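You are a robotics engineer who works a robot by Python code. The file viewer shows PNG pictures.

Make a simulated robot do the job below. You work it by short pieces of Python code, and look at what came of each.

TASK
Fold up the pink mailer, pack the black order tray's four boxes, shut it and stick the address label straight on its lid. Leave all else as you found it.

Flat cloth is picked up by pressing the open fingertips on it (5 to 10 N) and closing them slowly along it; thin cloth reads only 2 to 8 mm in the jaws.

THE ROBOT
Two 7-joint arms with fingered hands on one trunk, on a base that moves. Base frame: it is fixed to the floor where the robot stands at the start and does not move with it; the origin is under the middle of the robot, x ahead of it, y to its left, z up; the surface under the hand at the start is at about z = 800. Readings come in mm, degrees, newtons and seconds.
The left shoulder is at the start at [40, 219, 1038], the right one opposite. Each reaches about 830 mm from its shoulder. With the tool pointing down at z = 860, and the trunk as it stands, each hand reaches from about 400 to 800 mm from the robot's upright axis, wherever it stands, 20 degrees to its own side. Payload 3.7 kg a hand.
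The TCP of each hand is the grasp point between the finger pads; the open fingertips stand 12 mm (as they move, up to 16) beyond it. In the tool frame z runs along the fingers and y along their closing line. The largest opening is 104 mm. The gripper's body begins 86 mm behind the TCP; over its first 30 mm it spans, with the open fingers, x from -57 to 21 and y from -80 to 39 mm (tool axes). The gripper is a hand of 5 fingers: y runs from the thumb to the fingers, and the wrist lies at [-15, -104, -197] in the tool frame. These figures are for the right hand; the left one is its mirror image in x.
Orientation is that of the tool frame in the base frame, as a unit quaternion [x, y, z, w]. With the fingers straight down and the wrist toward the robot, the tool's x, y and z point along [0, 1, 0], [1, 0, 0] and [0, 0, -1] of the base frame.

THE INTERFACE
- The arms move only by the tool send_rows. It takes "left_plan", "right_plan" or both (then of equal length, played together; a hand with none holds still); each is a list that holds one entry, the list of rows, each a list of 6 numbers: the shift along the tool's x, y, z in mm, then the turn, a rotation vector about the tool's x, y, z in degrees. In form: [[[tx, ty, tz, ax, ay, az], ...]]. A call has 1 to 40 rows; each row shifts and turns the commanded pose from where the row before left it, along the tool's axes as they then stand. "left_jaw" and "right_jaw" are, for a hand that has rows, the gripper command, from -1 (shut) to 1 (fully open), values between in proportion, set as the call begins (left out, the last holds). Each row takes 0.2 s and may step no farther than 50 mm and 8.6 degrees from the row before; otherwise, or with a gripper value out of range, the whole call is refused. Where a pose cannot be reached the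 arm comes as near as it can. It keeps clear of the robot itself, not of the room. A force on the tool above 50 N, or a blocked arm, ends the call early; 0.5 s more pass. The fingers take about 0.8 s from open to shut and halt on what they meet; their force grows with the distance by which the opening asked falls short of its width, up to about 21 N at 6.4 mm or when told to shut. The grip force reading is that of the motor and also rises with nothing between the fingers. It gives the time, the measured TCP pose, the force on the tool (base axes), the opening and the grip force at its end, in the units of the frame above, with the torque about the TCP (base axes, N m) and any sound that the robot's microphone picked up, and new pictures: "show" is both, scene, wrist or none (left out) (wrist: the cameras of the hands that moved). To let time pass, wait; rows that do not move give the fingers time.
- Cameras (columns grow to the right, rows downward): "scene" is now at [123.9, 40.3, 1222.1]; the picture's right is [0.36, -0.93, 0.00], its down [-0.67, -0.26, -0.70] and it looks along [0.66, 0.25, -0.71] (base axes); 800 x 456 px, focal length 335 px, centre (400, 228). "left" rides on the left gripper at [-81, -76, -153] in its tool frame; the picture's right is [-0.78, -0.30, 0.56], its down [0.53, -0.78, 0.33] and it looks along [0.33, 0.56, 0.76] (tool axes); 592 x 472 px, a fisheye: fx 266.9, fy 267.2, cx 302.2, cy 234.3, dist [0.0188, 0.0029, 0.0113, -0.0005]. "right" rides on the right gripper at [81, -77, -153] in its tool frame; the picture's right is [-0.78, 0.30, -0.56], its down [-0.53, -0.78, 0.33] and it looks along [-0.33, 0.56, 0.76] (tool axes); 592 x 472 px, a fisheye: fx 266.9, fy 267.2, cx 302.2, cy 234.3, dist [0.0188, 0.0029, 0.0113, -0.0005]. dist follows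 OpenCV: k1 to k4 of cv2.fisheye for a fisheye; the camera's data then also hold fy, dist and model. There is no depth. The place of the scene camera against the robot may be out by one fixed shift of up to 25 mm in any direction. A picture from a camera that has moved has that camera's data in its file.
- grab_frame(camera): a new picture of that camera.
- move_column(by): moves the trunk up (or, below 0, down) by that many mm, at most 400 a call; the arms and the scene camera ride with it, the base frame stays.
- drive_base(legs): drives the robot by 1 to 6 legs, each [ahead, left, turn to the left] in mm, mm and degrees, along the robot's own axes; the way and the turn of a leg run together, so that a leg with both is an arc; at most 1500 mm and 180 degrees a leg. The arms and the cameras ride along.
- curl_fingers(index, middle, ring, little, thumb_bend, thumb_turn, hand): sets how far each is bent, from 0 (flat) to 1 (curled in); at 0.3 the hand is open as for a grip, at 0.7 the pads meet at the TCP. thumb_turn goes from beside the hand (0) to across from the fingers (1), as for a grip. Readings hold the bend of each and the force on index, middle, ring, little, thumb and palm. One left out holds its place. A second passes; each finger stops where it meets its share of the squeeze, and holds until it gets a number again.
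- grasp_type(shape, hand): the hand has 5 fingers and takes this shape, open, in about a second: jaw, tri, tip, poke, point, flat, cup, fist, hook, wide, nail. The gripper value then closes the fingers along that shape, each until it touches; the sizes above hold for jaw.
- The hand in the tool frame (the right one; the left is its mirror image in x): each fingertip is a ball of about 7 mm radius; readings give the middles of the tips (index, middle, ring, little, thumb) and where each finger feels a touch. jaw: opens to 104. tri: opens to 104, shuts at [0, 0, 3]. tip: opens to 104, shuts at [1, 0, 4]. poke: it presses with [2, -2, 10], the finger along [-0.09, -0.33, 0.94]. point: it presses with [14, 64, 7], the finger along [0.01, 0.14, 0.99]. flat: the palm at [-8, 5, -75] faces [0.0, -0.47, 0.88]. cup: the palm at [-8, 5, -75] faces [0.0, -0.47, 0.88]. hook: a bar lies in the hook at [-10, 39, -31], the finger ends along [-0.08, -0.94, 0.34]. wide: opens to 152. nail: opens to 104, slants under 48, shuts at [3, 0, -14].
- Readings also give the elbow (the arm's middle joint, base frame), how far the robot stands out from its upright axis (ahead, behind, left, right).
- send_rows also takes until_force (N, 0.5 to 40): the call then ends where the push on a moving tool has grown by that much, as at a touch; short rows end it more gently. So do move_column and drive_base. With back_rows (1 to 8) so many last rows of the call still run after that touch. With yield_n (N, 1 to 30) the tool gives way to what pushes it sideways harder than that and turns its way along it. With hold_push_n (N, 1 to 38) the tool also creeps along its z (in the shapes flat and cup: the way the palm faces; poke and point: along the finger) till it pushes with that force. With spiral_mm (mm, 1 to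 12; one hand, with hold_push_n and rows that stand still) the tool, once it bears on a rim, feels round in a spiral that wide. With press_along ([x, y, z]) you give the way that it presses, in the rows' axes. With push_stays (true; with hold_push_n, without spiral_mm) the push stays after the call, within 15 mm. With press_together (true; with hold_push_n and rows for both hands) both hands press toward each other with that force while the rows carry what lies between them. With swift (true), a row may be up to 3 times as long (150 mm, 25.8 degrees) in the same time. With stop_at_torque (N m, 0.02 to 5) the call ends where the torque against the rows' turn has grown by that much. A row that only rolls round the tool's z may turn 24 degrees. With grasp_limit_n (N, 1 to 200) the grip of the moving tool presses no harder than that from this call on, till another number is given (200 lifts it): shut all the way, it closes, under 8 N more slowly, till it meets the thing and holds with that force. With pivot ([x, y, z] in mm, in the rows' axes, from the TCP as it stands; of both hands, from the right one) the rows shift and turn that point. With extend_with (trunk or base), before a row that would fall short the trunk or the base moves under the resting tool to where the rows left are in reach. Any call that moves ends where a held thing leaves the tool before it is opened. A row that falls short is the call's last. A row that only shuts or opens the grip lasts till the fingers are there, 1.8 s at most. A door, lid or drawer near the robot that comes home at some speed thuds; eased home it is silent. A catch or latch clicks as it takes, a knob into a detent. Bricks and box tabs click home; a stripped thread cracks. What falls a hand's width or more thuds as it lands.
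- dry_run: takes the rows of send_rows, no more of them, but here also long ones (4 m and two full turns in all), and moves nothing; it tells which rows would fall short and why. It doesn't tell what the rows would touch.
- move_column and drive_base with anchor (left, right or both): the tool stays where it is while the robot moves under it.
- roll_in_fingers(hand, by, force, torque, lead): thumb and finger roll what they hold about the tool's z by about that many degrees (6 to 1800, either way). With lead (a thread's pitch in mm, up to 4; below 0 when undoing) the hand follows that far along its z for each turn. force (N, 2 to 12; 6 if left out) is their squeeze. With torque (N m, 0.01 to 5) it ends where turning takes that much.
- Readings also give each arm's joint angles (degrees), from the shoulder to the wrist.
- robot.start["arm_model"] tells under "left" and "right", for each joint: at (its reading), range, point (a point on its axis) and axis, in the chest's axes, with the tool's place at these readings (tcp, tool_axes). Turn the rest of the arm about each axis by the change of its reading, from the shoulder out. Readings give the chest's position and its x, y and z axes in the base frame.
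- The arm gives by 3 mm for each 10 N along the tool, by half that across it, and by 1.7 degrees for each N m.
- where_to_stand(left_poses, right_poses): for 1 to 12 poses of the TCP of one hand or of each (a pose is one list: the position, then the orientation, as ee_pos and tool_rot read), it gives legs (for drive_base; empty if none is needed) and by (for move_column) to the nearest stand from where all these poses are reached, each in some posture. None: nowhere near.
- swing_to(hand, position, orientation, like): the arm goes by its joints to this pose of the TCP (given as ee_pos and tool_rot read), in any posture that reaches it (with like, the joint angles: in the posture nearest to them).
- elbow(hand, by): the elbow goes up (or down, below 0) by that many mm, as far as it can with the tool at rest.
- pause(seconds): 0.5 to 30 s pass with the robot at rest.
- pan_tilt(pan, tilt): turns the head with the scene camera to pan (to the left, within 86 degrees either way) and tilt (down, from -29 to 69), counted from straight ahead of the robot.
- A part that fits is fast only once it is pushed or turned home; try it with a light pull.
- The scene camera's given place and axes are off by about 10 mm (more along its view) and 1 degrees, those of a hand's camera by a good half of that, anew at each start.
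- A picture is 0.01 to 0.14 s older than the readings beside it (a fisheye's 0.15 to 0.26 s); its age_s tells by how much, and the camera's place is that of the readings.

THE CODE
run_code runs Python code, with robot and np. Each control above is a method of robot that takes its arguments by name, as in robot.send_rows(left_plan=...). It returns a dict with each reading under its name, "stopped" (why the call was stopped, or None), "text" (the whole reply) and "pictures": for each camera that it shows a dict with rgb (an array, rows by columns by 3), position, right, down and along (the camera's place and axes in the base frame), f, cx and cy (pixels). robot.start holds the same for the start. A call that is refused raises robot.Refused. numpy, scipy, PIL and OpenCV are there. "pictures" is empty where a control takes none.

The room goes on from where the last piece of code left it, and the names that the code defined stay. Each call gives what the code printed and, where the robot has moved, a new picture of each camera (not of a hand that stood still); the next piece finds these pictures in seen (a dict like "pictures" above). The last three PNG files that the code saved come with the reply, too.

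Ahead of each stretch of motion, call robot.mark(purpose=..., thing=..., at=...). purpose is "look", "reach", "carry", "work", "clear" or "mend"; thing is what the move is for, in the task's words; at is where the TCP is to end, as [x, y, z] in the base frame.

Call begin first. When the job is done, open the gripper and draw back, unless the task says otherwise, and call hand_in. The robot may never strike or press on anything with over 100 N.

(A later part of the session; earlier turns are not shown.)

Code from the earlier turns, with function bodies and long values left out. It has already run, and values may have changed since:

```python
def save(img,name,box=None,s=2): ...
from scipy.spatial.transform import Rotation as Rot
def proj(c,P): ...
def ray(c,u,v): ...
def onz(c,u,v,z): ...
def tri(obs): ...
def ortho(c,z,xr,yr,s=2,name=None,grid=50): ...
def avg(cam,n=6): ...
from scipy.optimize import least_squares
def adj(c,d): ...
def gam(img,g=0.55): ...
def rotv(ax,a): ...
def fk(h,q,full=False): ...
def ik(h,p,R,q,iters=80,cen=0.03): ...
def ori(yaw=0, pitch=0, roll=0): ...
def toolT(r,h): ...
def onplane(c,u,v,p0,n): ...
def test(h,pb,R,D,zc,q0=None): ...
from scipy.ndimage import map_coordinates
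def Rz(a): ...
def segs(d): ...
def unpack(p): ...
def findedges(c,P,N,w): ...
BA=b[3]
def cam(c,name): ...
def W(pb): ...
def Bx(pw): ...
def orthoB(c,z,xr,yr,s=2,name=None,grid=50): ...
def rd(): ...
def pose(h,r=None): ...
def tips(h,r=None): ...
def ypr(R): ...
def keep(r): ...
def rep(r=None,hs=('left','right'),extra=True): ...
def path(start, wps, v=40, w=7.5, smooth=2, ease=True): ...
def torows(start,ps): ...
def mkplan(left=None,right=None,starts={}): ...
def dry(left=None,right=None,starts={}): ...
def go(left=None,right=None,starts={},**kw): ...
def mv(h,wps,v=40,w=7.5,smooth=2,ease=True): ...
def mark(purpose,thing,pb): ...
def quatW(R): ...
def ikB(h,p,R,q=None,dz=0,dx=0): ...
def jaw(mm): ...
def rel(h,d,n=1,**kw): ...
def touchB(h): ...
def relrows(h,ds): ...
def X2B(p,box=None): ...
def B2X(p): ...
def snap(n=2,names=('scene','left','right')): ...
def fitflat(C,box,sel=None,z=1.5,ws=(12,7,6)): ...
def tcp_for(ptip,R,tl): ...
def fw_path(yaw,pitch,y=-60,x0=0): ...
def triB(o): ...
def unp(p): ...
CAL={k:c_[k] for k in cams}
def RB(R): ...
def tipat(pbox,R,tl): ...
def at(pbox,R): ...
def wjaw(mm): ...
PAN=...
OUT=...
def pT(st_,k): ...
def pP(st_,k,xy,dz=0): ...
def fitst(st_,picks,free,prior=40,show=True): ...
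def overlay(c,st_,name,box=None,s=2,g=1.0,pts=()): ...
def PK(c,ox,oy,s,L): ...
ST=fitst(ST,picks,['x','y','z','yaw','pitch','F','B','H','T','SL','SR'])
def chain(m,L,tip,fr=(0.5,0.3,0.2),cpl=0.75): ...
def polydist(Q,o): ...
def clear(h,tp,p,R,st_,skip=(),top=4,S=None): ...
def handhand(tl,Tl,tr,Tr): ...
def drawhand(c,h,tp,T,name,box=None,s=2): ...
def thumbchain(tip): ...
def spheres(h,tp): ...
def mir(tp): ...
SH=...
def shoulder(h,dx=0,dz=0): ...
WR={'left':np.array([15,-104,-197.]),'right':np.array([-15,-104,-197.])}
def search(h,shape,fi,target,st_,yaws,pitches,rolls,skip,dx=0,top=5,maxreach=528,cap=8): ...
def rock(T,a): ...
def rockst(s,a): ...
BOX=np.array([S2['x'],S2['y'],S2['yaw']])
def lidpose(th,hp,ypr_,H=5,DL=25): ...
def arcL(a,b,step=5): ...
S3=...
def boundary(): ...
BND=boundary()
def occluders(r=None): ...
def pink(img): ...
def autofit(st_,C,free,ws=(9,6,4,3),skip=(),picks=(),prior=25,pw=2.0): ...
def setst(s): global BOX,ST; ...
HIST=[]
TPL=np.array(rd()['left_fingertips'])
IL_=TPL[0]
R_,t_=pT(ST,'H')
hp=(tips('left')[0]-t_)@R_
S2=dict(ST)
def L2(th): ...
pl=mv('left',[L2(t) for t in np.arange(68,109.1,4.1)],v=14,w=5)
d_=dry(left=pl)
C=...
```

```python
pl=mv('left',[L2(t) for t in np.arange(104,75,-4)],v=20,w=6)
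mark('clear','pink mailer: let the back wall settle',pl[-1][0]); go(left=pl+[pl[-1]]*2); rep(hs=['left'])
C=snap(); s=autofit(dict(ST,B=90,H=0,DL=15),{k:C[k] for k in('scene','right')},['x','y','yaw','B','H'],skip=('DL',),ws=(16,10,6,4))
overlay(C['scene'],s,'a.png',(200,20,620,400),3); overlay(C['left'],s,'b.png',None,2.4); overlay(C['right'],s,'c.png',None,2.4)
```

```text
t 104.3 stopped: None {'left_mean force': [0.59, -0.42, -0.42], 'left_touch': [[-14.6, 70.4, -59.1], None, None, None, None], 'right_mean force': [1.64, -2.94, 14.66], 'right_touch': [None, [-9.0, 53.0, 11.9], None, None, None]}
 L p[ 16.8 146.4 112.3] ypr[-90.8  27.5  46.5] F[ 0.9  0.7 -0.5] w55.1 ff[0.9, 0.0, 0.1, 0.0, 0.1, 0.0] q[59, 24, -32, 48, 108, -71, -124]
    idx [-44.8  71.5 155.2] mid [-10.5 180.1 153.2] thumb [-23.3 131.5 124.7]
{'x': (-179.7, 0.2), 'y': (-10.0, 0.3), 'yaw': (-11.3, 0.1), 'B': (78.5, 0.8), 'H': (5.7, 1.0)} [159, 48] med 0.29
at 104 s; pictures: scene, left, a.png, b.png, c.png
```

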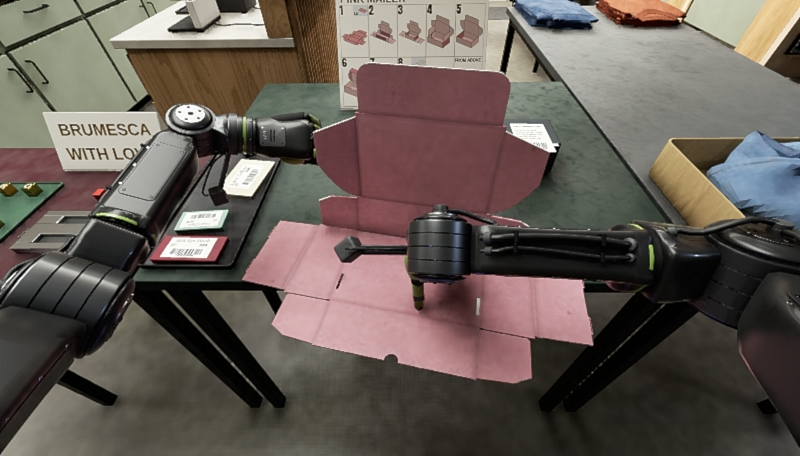

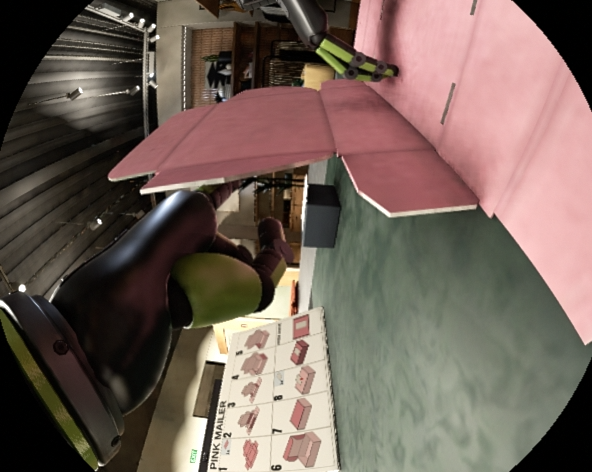

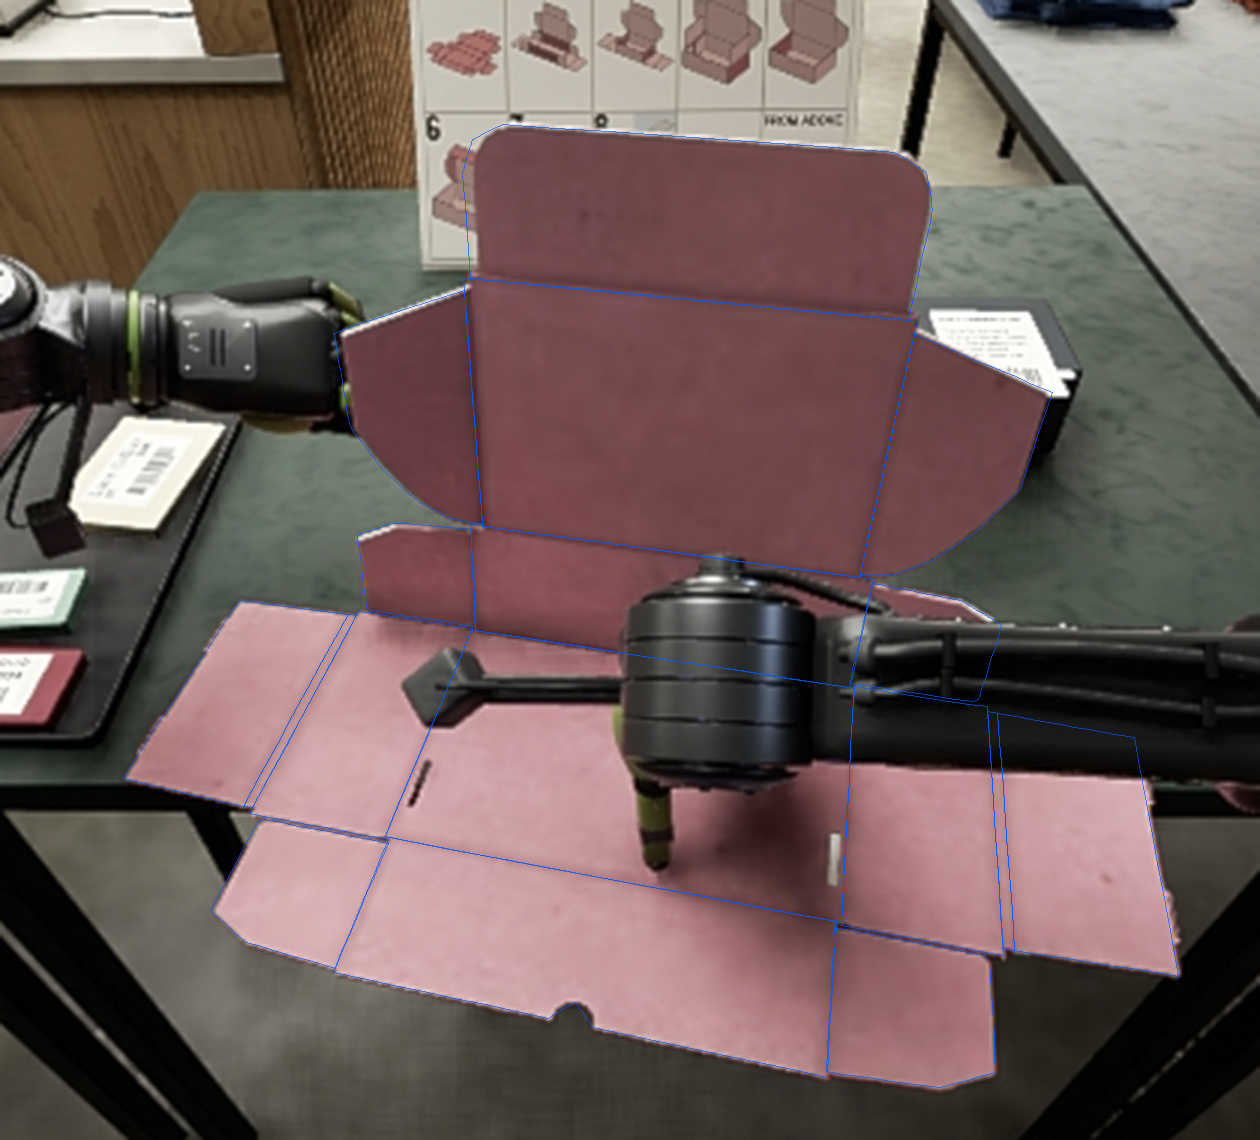

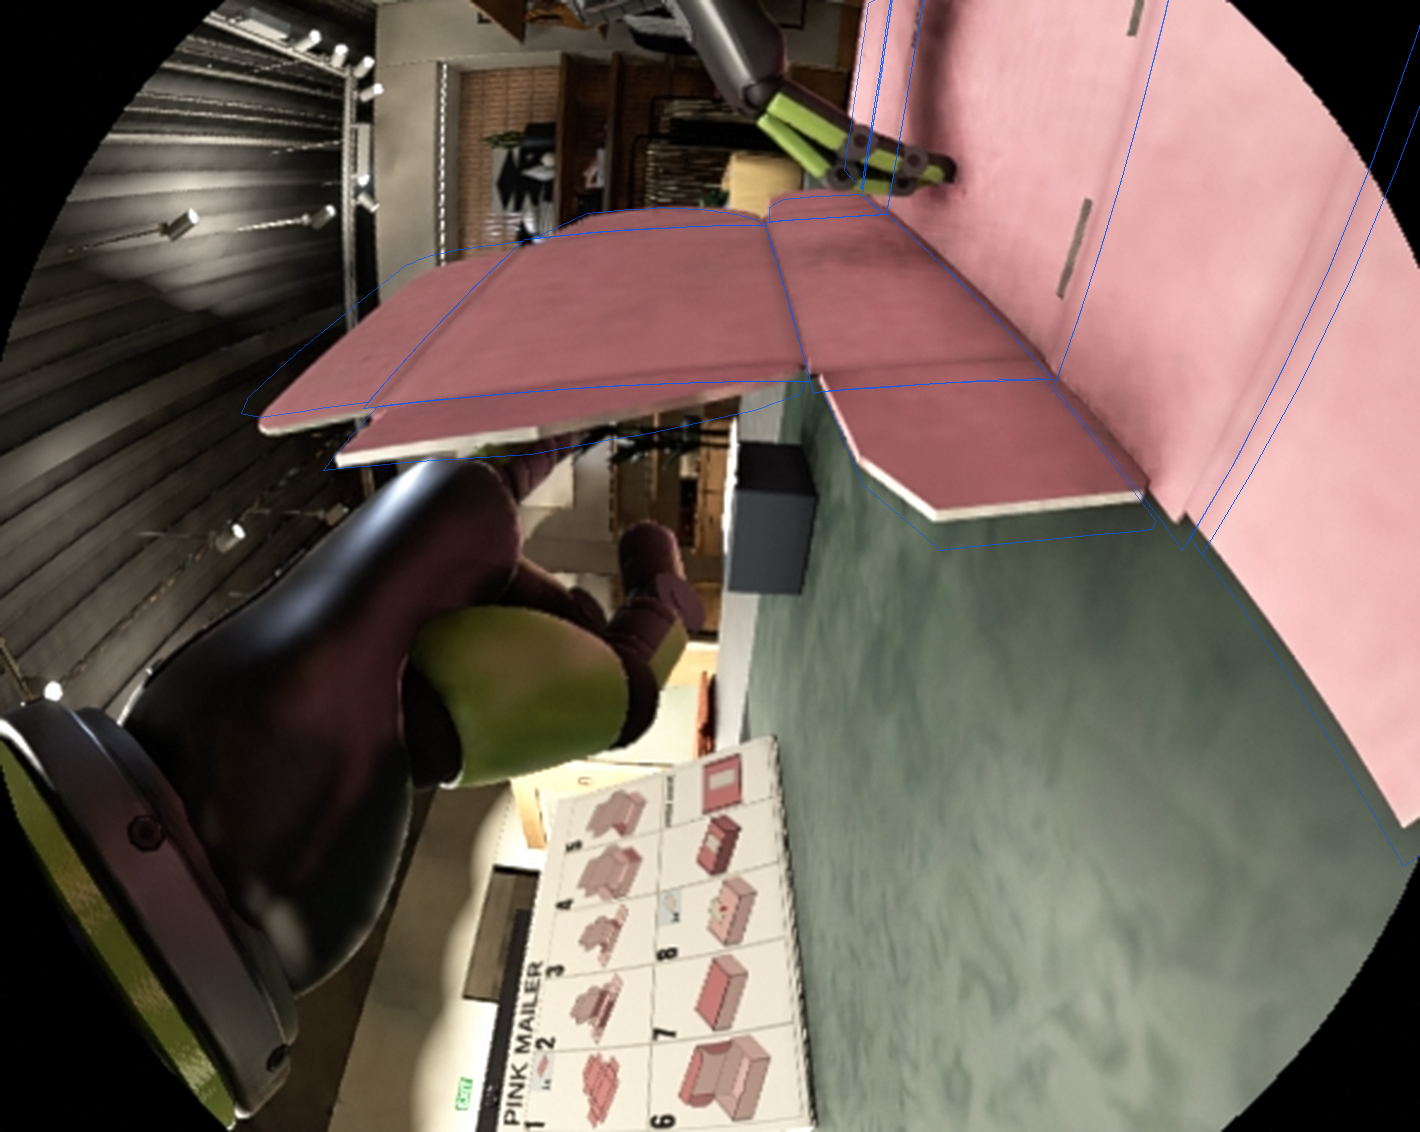

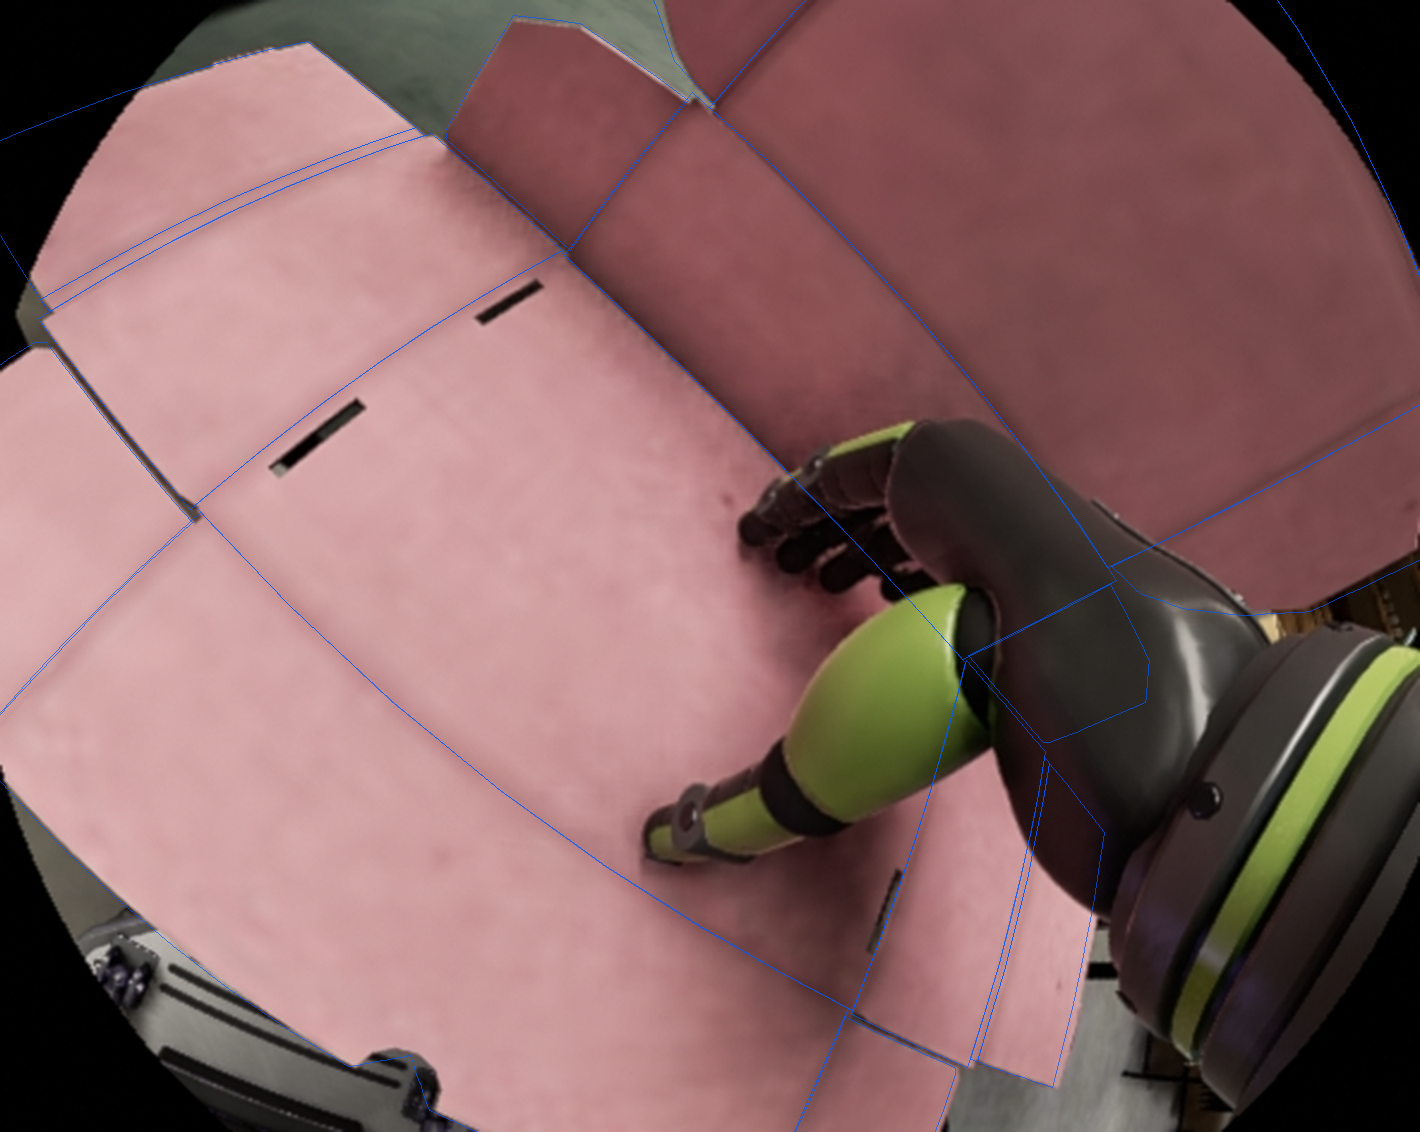

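```python
setst(s); HIST.append((C,rd(),dict(ST)))
def L3(th,yin=113):
    y=np.interp(th,[40,63,85,110],[-72,-84,-95,-99]); ro=np.interp(th,[40,63,85,110],[32,42,50,60]); return lidpose(th,(228,yin,-10),(y,27.5,ro),H=3)[0]
pl=mv('left',[L3(t) for t in np.arange(72,47,-4)],v=20,w=6); dry(left=pl)
mark('clear','pink mailer: let the back wall settle',pl[-1][0]); go(left=pl+[pl[-1]]*3); rep(hs=['left'])
C=snap(); s=autofit(dict(ST,B=60,H=0,DL=15),{k:C[k] for k in('scene','right')},['x','y','yaw','B','H'],skip=('DL',),ws=(20,12,6,4))
overlay(C['scene'],s,'a.png',(200,20,620,400),3); overlay(C['left'],s,'b.png',None,2.4)
```

```text
dry: every row is in reach
left fingertips at the last pose, as now bent (base frame): [[522.0, 337.0, 907.0], [534.0, 445.0, 905.0], [544.0, 451.0, 916.0], [551.0, 454.0, 926.0], [523.0, 395.0, 880.0]]
t 107.2 stopped: None {'left_mean force': [0.55, 0.14, 0.12], 'left_touch': [[-14.1, 39.1, -81.2], None, None, None, None], 'right_mean force': [1.59, -2.66, 14.78], 'right_touch': [None, [-10.1, 53.6, 11.7], None, None, None]}
 L p[ 44.9 144.5  60.7] ypr[-76.   27.5  35.8] F[0.  0.6 0.4] w48.8 ff[0.3, 0.0, 0.0, 0.1, 0.0, 0.0] q[58, 20, -33, 43, 102, -59, -112]
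    idx [ 16.8  61.4 105.8] mid [ 17.8 172.2 106. ] thumb [ 12.9 120.6  80.3]
{'x': (-179.9, 0.2), 'y': (-10.3, 0.3), 'yaw': (-11.5, 0.1), 'B': (60.7, 0.9), 'H': (-0.3, 1.4)} [165, 67] med 0.34
at 107 s; pictures: scene, left, a.png, b.png
```

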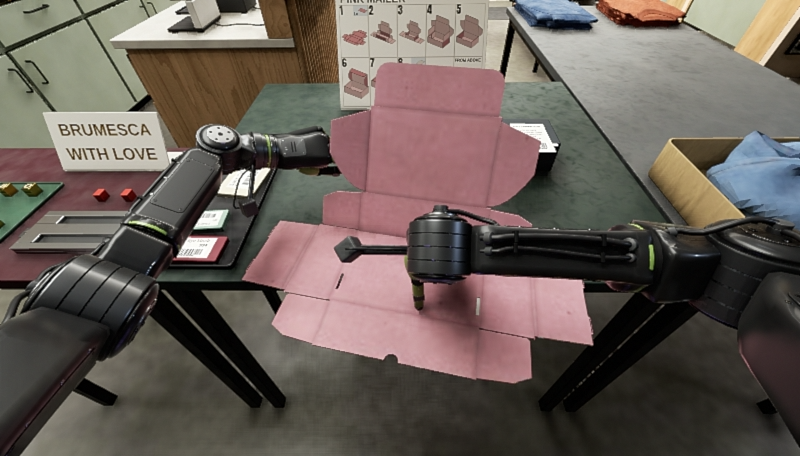

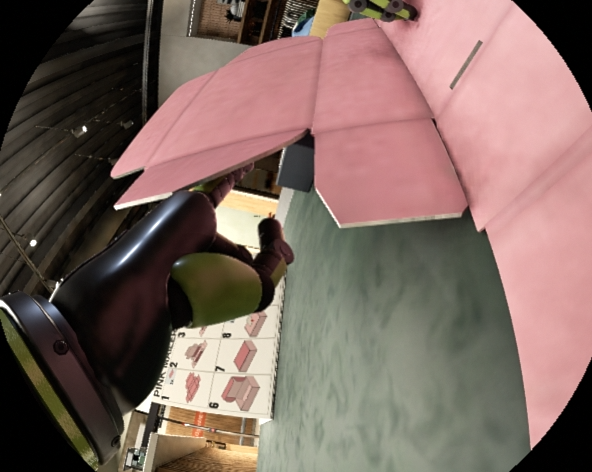

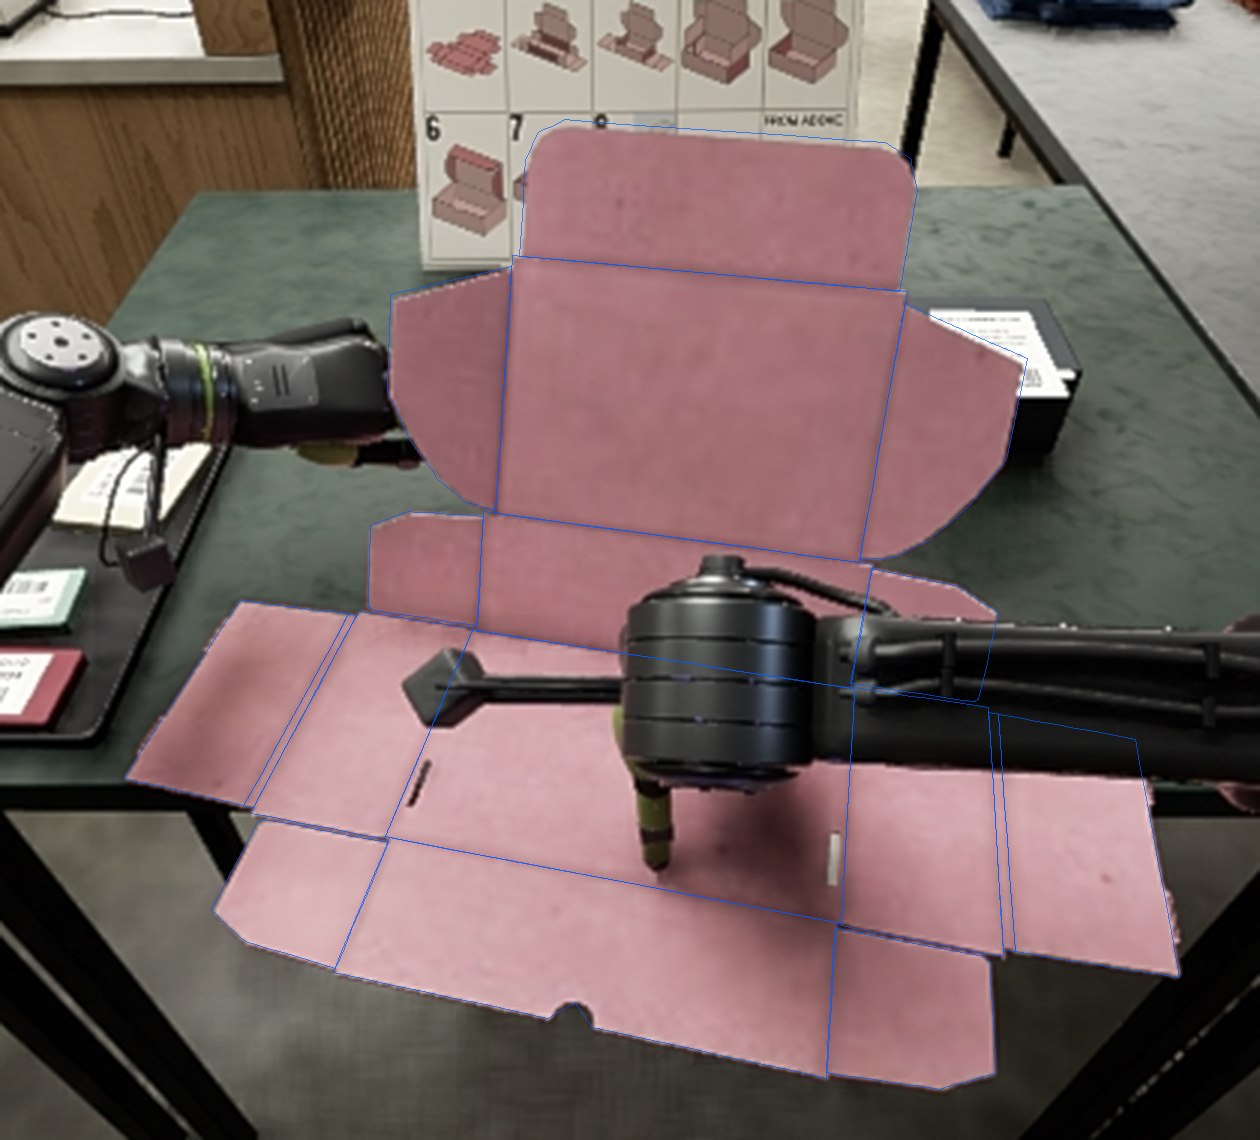

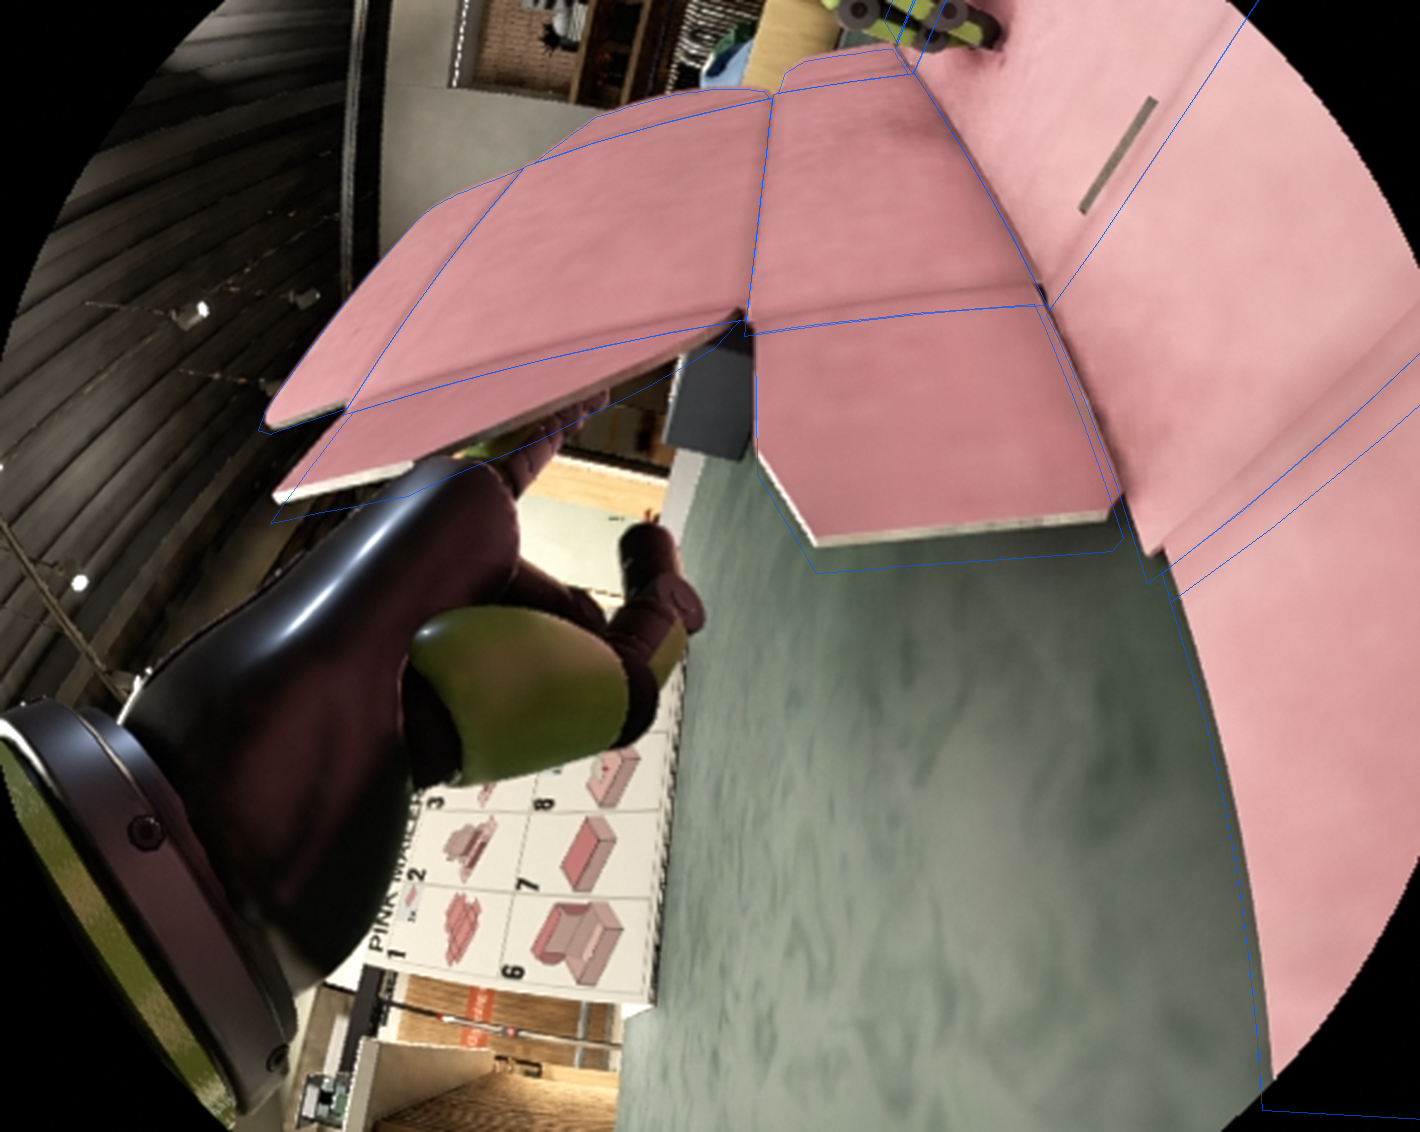

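```python
setst(s); HIST.append((C,rd(),dict(ST)))
def unadj(c,d):
    c=dict(c); R=np.stack([c['right'],c['down'],c['along']],1)@Rot.from_rotvec(np.radians(d[3:6])).as_matrix().T
    c['right'],c['down'],c['along']=R.T; c['position']=c['position']-R@d[:3]; return c
LP=[[('EBL',(140.5,196.5),(898,533)),('EBL',(153,171),(832,468)),('SL',(81.3,203.3),(1172,523)),('IL',(74.5,286.4),(1368,907)),('base',(58,117.5),(1073,255)),('base',(26,117.5),(1116,154))],
[('EBL',(140.5,196.5),(918,590)),('EBL',(153,171),(850,531)),('SL',(81.3,203.3),(1111,634)),('IL',(74.5,286.4),(1286,880)),('base',(-26,117.5),(1002,192)),('base',(-58,117.5),(996,90))],
[('EBL',(140.5,196.5),(936,516)),('EBL',(153,171),(858,459)),('SL',(81.3,203.3),(1176,522)),('IL',(74.5,286.4),(1402,826)),('base',(58,117.5),(1060,296)),('base',(26,117.5),(1088,199))],
[('EBL',(140.5,196.5),(816,542)),('EBL',(153,171),(759,452)),('SL',(81.3,203.3),(1148,555)),('base',(58,117.5),(1083,212)),('base',(26,117.5),(1153,98))]]
def f(x):
    rr=[]
    for i,(L_,(C_,r_,s_)) in enumerate(zip(LP,HIST)):
        c=adj(unadj(C_['left'],CAL['left']),x[:6]); s2=dict(s_,B=x[6+i],y=s_['y']+x[10],x=s_['x']+x[11])
        rr+=[proj(c,W(pP(s2,k,xy)))-np.array(uv)/2.4 for k,xy,uv in L_]
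    return np.r_[np.concatenate(rr),x[10:12]/fix,(x[:3]-CAL['left'][:3])/8,(x[3:6]-CAL['left'][3:])/0.5]
for fix in(0.01,30):
    so=least_squares(f,np.r_[CAL['left'],64,109,80,60,0,0]); print(fix,so.x.round(2),np.sqrt((so.fun**2).mean()).round(2))
print(CAL)
```

```text
0.01 [  3.9   0.3   5.6   0.4   2.2   0.7  67.4 107.9  79.3  59.   -0.   -0. ] 1.53
30 [  8.   -7.9   4.9   0.7   0.6   1.2  68.2 109.3  80.1  60.2  -6.   -5.9] 0.88
{'scene': array([ 7.4, 16.5, 13.3,  0.1, -0.9,  0. ]), 'right': array([-5.7,  3.2, -1.8,  0.2,  1. ,  0.3]), 'left': array([ 5.7, -5.2,  5. ,  0.6,  1. ,  0.6])}
at 107 s; pictures: none, as the robot has not moved
```

```python
TPR=np.array(rd()['right_fingertips']); THO=np.array([0.3,-58.8,1.5])
Rp=ori(8,20); e_=X2B((-76.5,-238,0)); print('edge point',e_)
SQ=dict(ST,x=-145,y=-5,yaw=0,B=50,H=0,DL=15)
a0=np.array([e_[0]-20,e_[1],-9]); a1=np.array([-145-76.5-9,-243,-9])
prA=mv('right',[(pose('right')[0]+[0,0,32],ori(0,4)),(tcp_for(a0+[8,50,45],Rp,THO),Rp),(tcp_for(a0+[-2,0,22],Rp,THO),Rp),(tcp_for(a0,Rp,THO),Rp)],v=30)
prB=path(prA[-1],[(tcp_for(a1,Rp,THO),Rp)],v=12)
print([clear('right',SH['open'],*x,ST,top=1)[0] for x in prA]); print(clear('right',SH['open'],*prB[-1],SQ))
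plA=mv('left',[(pose('left')[0]+[8,70,-8],pose('left')[1])],v=25)
print([clear('left',TPL,*x,dict(ST,B=50),top=1)[0] for x in plA],clear('left',TPL,*plA[-1],SQ),ikB('left',*plA[-1])[1])
dry(plA,prA+prB)
```

```text
edge point [-302.2 -228.4    0. ]
[(16.1, 'base', 't3'), (30.9, 'base', 't3'), (30.9, 'F', 't3'), (29.7, 'F', 't3'), (28.6, 'F', 't3'), (27.6, 'EFR', 't3'), (26.5, 'EFR', 't3'), (21.8, 'EFR', 't3'), (20.1, 'IR', 't3'), (12.7, 'IR', 't3'), (11.8, 'IR', 't3')]
[(1.3, 'IR', 't3'), (21.2, 'table', 'm3'), (21.7, 'UR', 't3'), (23.9, 'SR', 'i3')]
[(-7.7, 'DL', 'i2'), (-4.6, 'DL', 'i2'), (7.6, 'DL', 'i2'), (15.6, 'DL', 'i2')] [(-6.0, 'DL', 'i1'), (19.6, 'H', 'i3'), (34.0, 'trayboxes', 'cam'), (39.2, 'EBL', 't3')] e   0 a  0 mar  18 q[  65.   17.  -15.   20.   91.  -71. -127.] elb[-335.  314.  207.] wr[-52. 378. 164.]
dry: every row is in reach
left fingertips at the last pose, as now bent (base frame): [[536.0, 404.0, 898.0], [551.0, 513.0, 897.0], [561.0, 519.0, 908.0], [568.0, 523.0, 918.0], [540.0, 463.0, 872.0]]
right fingertips at the last pose, as now bent (base frame): [[332.0, 74.0, 813.0], [332.0, 57.0, 813.0], [331.0, 40.0, 817.0], [325.0, 24.0, 831.0], [233.0, 67.0, 782.0]]
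at 107 s; pictures: scene
```

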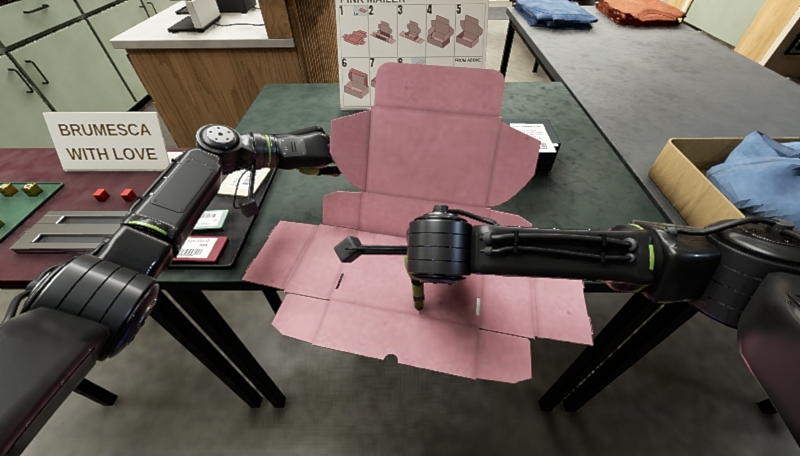

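```python
pL_,RL2=pose('left'); Rw=ori(-72,20,25)
plA=mv('left',[(pL_+[-6,60,-4],RL2),(np.array([-22,208,100.])-Rw@IL_,Rw)],v=30)
print([clear('left',TPL,*x,dict(ST,B=50),top=1)[0] for x in plA],clear('left',TPL,*plA[-1],SQ))
d_=dry(plA,[pose('right')]*3+prA)
if 'every row' in d_['text']:
    mark('reach','pink mailer: thumb to the right side panel edge',prA[-1][0]); go(plA,[pose('right')]*3+prA)
    mark('mend','pink mailer: square it and push it back onto the table',prB[-1][0]); go(right=mv('right',[prB[-1]],v=12)); rep()
    C=snap(); s=autofit(SQ,{k:C[k] for k in('scene','right')},['x','y','yaw','B','H'],skip=('DL',),ws=(20,12,6,4))
    overlay(C['scene'],s,'a.png',(200,20,620,400),3)
```

```text
[(-7.6, 'DL', 'i2'), (-6.1, 'DL', 'i2'), (3.4, 'DL', 'i3'), (19.0, 'DL', 'i3'), (41.7, 'DL', 'i3'), (51.9, 'trayboxes', 't2'), (44.3, 'trayboxes', 't2')] [(44.2, 'DL', 'i3'), (44.3, 'trayboxes', 't2'), (46.9, 'EBL', 'i3'), (52.4, 'tray', 't2')]
dry: every row is in reach
left fingertips at the last pose, as now bent (base frame): [[495.0, 484.0, 899.0], [496.0, 594.0, 906.0], [508.0, 600.0, 915.0], [516.0, 604.0, 924.0], [487.0, 544.0, 879.0]]
right fingertips at the last pose, as now bent (base frame): [[243.0, 100.0, 817.0], [243.0, 83.0, 816.0], [243.0, 66.0, 820.0], [236.0, 51.0, 835.0], [145.0, 94.0, 786.0]]
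t 113.2 stopped: None {}
 L p[-19.1 292.5  55. ] ypr[-72.   20.1  24.9] F[ 0.8  0.6 -0.3] w51.3 ff[0.0, 0.0, 0.0, 0.0, 0.0, 0.0] q[52, 40, -33, 57, 103, -65, -95]
    idx [-26.9 204.2 100.9] mid [-39.2 314.2 106.7] thumb [-42.9 263.6  79.1]
 R p[-176.3 -237.5   13.4] ypr[ 7.6 19.8  0.3] F[-0.6 -0.5  0.4] w88.8 ff[0.1, 0.1, 0.0, 0.0, 0.2, 0.1] q[65, 69, -95, 124, 5, -48, 85]
    idx [-128.7 -225.2   26.7] mid [-126.3 -241.8   26.7] thumb [-223.  -244.1   -7.5]
{'x': (-150.1, 0.2), 'y': (-29.3, 0.3), 'yaw': (2.9, 0.1), 'B': (43.9, 0.6), 'H': (-3.7, 0.9)} [158, 67] med 0.56
at 113 s; pictures: scene, right, left, a.png
```

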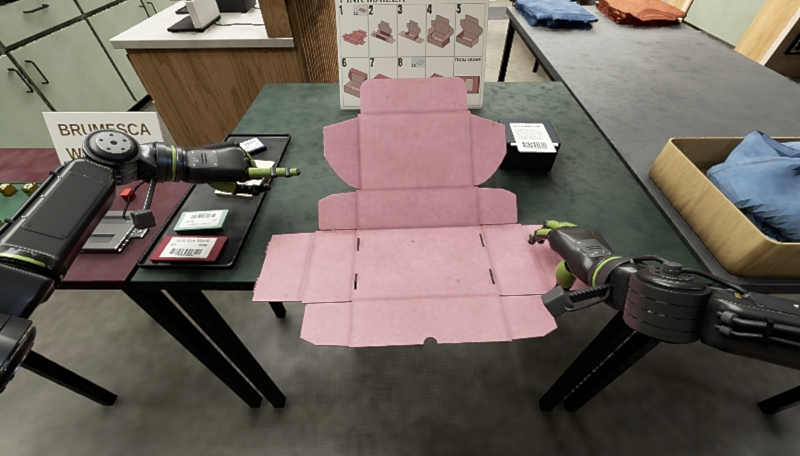

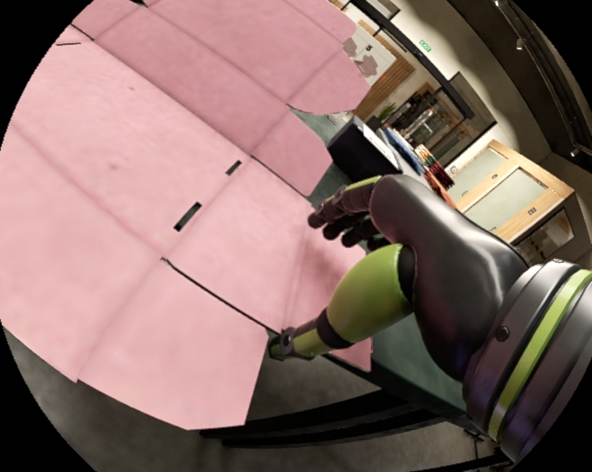

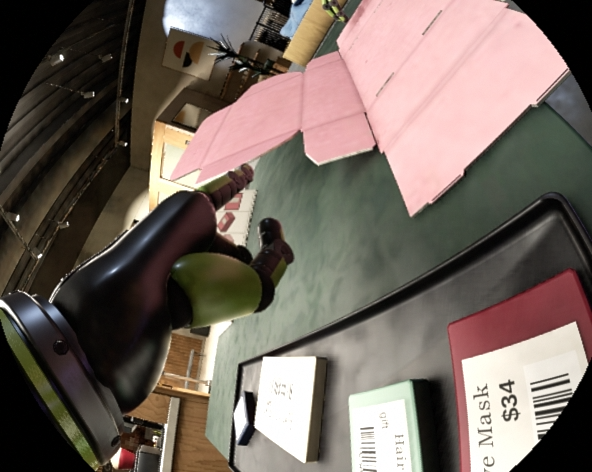

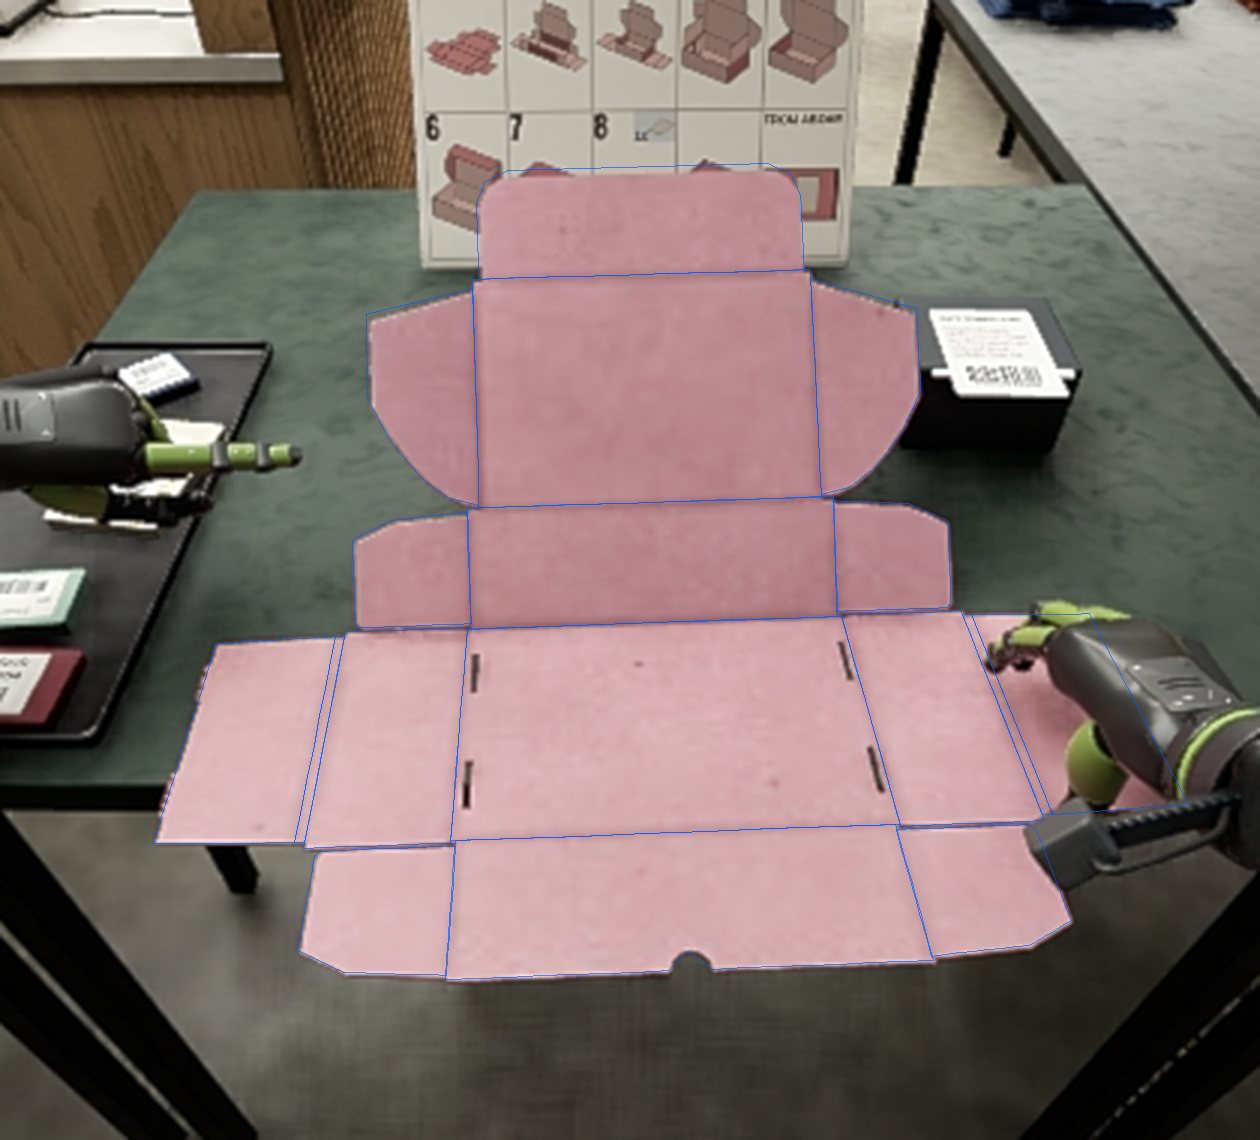

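```python
setst(dict(s,H=-1.5,B=42.5,DL=12)); HIST.append((C,rd(),dict(ST)))
def bestori(h,tp,S,fi,target,st_,prev,grid,skip,wchg=0.15,cap=6,maxreach=585,verbose=True,q=None):
    sh=shoulder(h); out=[]
    for y in grid[0]:
      for pt in grid[1]:
        for ro in grid[2]:
            R=ori(y,pt,ro); p=target-R@tp[fi]; dist=np.linalg.norm(p+R@WR[h]-sh)
            if dist>maxreach or dist<215: continue
            ch=np.degrees(Rot.from_matrix(prev.T@R).magnitude())
            if ch>45: continue
            c=clear(h,tp,p,R,st_,skip,2,S); out.append((min(c[0][0],cap)-wchg*ch,y,pt,ro,round(dist),round(ch),c))
    out.sort(key=lambda o:-o[0])
    for o in out[:30]:
        R=ori(*o[1:4]); qq,t=ikB(h,target-R@tp[fi],R,q)
        if t.startswith('e   0') and float(t.split('mar')[1][:4])>10:
            if verbose: print('  ',o[1:],t[:62])
            return R,o[1:4]
    print('none',out[:2]); return prev,None
TPL=np.array(rd()['left_fingertips']); IL_=TPL[0]; S_=spheres('left',TPL)
prev=ori(-72,25,30); KEY=[]
for th in(45,65,85,105,120,135,150,168):
    s=dict(ST,B=th,H=np.interp(th,[45,110],[0,7]),DL=15); tg=pP(s,'H',(222,106),-9.5); print(th,tg)
    prev,e=bestori('left',TPL,S_,0,tg,s,prev,(range(-120,-49,10),range(-30,41,10),range(-10,71,10)),[('H',['i3']),('DL',['i3'])],cap=3,wchg=0.08); KEY.append((th,e))
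```

```text
45 [31.4 86.2 95.7]
   (-60, -10, 40, 475, 44, [(-0.6, 'H', 'i2'), (0.1, 'DL', 'i2')]) e   0 a  0 mar  49 q[ 66.  31. -61.  86.  38. -66. -20.] elb[-
65 [ -9.1  84.1 128. ]
   (-60, -10, 50, 412, 10, [(-0.9, 'H', 'i2'), (0.2, 'DL', 'i2')]) e   0 a  0 mar  41 q[ 63.  35. -60. 103.  26. -74. -14.] elb[-
85 [-58.5  81.6 143.6]
   (-50, 0, 70, 338, 21, [(-1.0, 'H', 'i2'), (0.7, 'DL', 'i2')]) e   0 a  0 mar  23 q[ 35.  27. -43. 121. -11. -76. -26.] elb[-
105 [-110.2   78.9  140.4]
   (-50, -10, 70, 305, 10, [(-4.4, 'H', 'i2'), (0.7, 'DL', 'i2')]) e   0 a  0 mar  16 q[ 23.   9. -38. 128. -31. -90. -41.] elb[-
120 [-145.3   77.1  126.5]
   (-80, -30, 30, 369, 44, [(2.3, 'H', 'i2'), (3.4, 'DL', 'i2')]) e   0 a  0 mar  31 q[ 94.  41. -87. 113.  66. -83.  -9.] elb[-
135 [-175.1   75.6  104.2]
   (-80, -30, 30, 339, 0, [(6.6, 'H', 'i2'), (7.4, 'DL', 'i2')]) e   0 a  0 mar  24 q[ 91.  43. -88. 120.  63. -83.  -3.] elb[-
150 [-198.1   74.4   74.9]
   (-80, -30, 30, 316, 0, [(10.5, 'H', 'i2'), (11.1, 'DL', 'i2')]) e   0 a  0 mar  19 q[ 86.  44. -88. 125.  57. -84.   1.] elb[-
168 [-214.6   73.6   33.4]
   (-80, -30, 30, 305, 0, [(14.2, 'H', 'i2'), (14.7, 'DL', 'i2')]) e   0 a  0 mar  16 q[ 76.  44. -86. 128.  48. -86.   2.] elb[-
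at 113 s; pictures: none, as the robot has not moved
```

```python
KT=[42,65,85,105,120,135,150,170]
KO=np.array([(-68,28,30),(-78,28,42),(-87,23,48),(-93,8,42),(-93,-6,30),(-90,-14,18),(-87,-15,10),(-85,-15,8)],float)
KY=[118,112,108,106,104,102,100,100]
def L4(th,off=-9.5,st0=None):
    s=dict(st0 or ST,B=th,H=np.interp(th,[43,110],[-1,7]),DL=15); R=ori(*[np.interp(th,KT,KO[:,i]) for i in range(3)])
    return (pP(s,'H',(222,np.interp(th,KT,KY)),off)-R@IL_,R),s
TH62=np.array([[6.5,33,3.5],[-11,33,4.3],[-27,34,0.3],[-42.5,35,-15],[0.4,-33,3]])
RHo=ori(85,0.8); HR=at((14,-248,14),RHo)
for th in KT:
    T,s=L4(th); print(th,clear('left',TPL,*T,s,top=3,S=S_),ikB('left',*T)[1][:60],clear('right',TH62,*HR,s,skip=[('IR',['i3','m3','r3','t3','i2','m2','r2']),('UR',['i3','m3','r3','i2','m2','r2']),('SR',['i3','m3','r3','i2','m2','r2']),('table',['i3','m3','r3','t3','i2','m2','r2'])],top=1))
print(ikB('right',*HR)[1],B2X(TH62@HR[1].T+HR[0]))
```

```text
42 [(-9.4, 'DL', 'i1'), (2.2, 'H', 'i3'), (39.0, 'table', 't2')] e   0 a  0 mar  38 q[  55.   18.  -20.   40.   90.  -60. -10 [(20.5, 'IR', 'l3')]
65 [(-7.3, 'DL', 'i1'), (-0.1, 'H', 'i3'), (44.7, 'EBL', 't3')] e   0 a  0 mar  45 q[  52.   22.  -20.   53.   93.  -65. -11 [(20.5, 'IR', 'l3')]
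85 [(-3.0, 'DL', 'i1'), (-1.7, 'H', 'i3'), (44.4, 'EBL', 't3')] e   0 a  0 mar  49 q[  48.   27.  -22.   69.   95.  -66. -11 [(20.5, 'IR', 'l3')]
105 [(-0.8, 'DL', 'i2'), (-0.7, 'H', 'i3'), (48.2, 'EBL', 't3')] e   0 a  0 mar  53 q[ 50.  42. -38.  91.  89. -59. -84.] elb [(9.6, 'EBR', 'l2')]
120 [(0.9, 'H', 'i3'), (2.8, 'DL', 'i3'), (55.6, 'B', 'i3')] e   0 a  0 mar  41 q[ 63.  48. -55. 103.  80. -65. -55.] elb [(-2.1, 'EBR', 'r1')]
135 [(0.9, 'H', 'i3'), (6.4, 'DL', 'i3'), (55.6, 'B', 'i3')] e   0 a  0 mar  39 q[ 73.  48. -68. 105.  81. -73. -39.] elb [(-0.6, 'EBR', 'r2')]
150 [(0.9, 'H', 'i3'), (8.0, 'DL', 'i3'), (55.6, 'B', 'i3')] e   0 a  0 mar  39 q[ 72.  47. -71. 105.  83. -75. -34.] elb [(-2.6, 'EBR', 'm2')]
170 [(0.9, 'H', 'i3'), (8.0, 'DL', 'i3'), (19.5, 'base', 'i3')] e   0 a  0 mar  36 q[ 64.  48. -70. 108.  78. -73. -31.] elb [(5.0, 'EBR', 'm2')]
e   0 a  0 mar  45 q[ 79.  48. -92.  62. -53.  70.  95.] elb[-394. -437.  274.] wr[-112. -384.  210.] [[  10.4 -214.5   11. ]
 [  27.8 -216.    10.2]
 [  43.9 -216.5   14.2]
 [  59.4 -217.    29.5]
 [  10.7 -280.8   10.5]]
at 113 s; pictures: none, as the robot has not moved
```

```python
KO[0]=(-78,30,35); KO[1]=(-85,28,44); KO[2]=(-90,23,48)
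TH40=np.array([[6.5,27,3.7],[-11,27,4.3],[-27,28,0.3],[-42.5,29,-13],[0.4,-27,3]])
HR=at((-12,-252,19),RHo); skR=[(k,['i3','m3','r3','t3','i2','m2','r2']) for k in('IR','UR','SR','table')]
for th in KT:
    T,s=L4(th); print(th,clear('left',TPL,*T,s,top=1,S=S_),ikB('left',*T)[1][:20],clear('right',TH40,HR[0]-[0,0,5],HR[1],s,skip=skR,top=1))
T,s=L4(42,off=-22); pl=mv('left',[(T[0]+[-8,80,0],T[1]),T],v=25)
print([clear('left',TPL,*x,ST,top=1,S=S_)[0] for x in pl])
pr=mv('right',[(pose('right')[0]+[-6,0,38],ori(15,15)),(HR[0]+[0,0,22],ori(70,3)),HR],v=25)
print([clear('right',rd()['right_fingertips'],*x,ST,top=1)[0] for x in pr]); d_=dry(pl,pr)
```

```text
42 [(-4.1, 'DL', 'i1')] e  23 a  0 mar   0 q [(18.4, 'IR', 'l3')]
65 [(-2.8, 'DL', 'i1')] e   0 a  0 mar  33 q [(18.4, 'IR', 'l3')]
85 [(-2.0, 'DL', 'i2')] e   0 a  0 mar  45 q [(18.4, 'IR', 'l3')]
105 [(-0.8, 'DL', 'i2')] e   0 a  0 mar  53 q [(18.4, 'IR', 'l3')]
120 [(0.9, 'H', 'i3')] e   0 a  0 mar  41 q [(18.4, 'IR', 'l3')]
135 [(0.9, 'H', 'i3')] e   0 a  0 mar  39 q [(14.3, 'EBR', 'r1')]
150 [(0.9, 'H', 'i3')] e   0 a  0 mar  39 q [(10.5, 'EBR', 'r2')]
170 [(0.9, 'H', 'i3')] e   0 a  0 mar  36 q [(14.7, 'EBR', 'r2')]
[(44.4, 'trayboxes', 't2'), (37.8, 'DL', 'i3'), (29.2, 'DL', 'i3'), (22.0, 'trayboxes', 'cam'), (9.5, 'trayboxes', 'cam'), (7.4, 'trayboxes', 'cam'), (7.4, 'trayboxes', 'cam'), (8.4, 'DL', 'i1'), (6.4, 'DL', 'i1')]
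[(1.4, 'IR', 't3'), (21.6, 'IR', 't3'), (26.2, 'IR', 't3'), (25.2, 'IR', 't3'), (25.0, 'IR', 't3'), (25.1, 'IR', 't3'), (25.2, 'IR', 't3'), (25.2, 'IR', 't3'), (25.6, 'IR', 't3'), (25.1, 'table', 't3'), (18.4, 'table', 't3'), (10.4, 'table', 't3'), (6.5, 'table', 't3')]
dry: left hand would fall short: row 4, 5 (row 4: the arm is stretched; short by 22.0 mm and 4.0 degrees; no clear posture reaches the last pose from here; it does with the base 100.0 mm ahead and 0.0 to the left; it does with the tool turned by [13.0, -17.0, 21.0] degrees about the base axes; with extend_with the robot looks for a place from which the rows are in reach)
left fingertips at the last pose, as now bent (base frame): [[550.0, 369.0, 880.0], [574.0, 477.0, 874.0], [584.0, 483.0, 884.0], [592.0, 486.0, 894.0], [559.0, 427.0, 850.0]]
right fingertips at the last pose, as now bent (base frame): [[308.0, 70.0, 815.0], [325.0, 67.0, 815.0], [342.0, 66.0, 819.0], [356.0, 61.0, 835.0], [297.
at 113 s; pictures: scene
```

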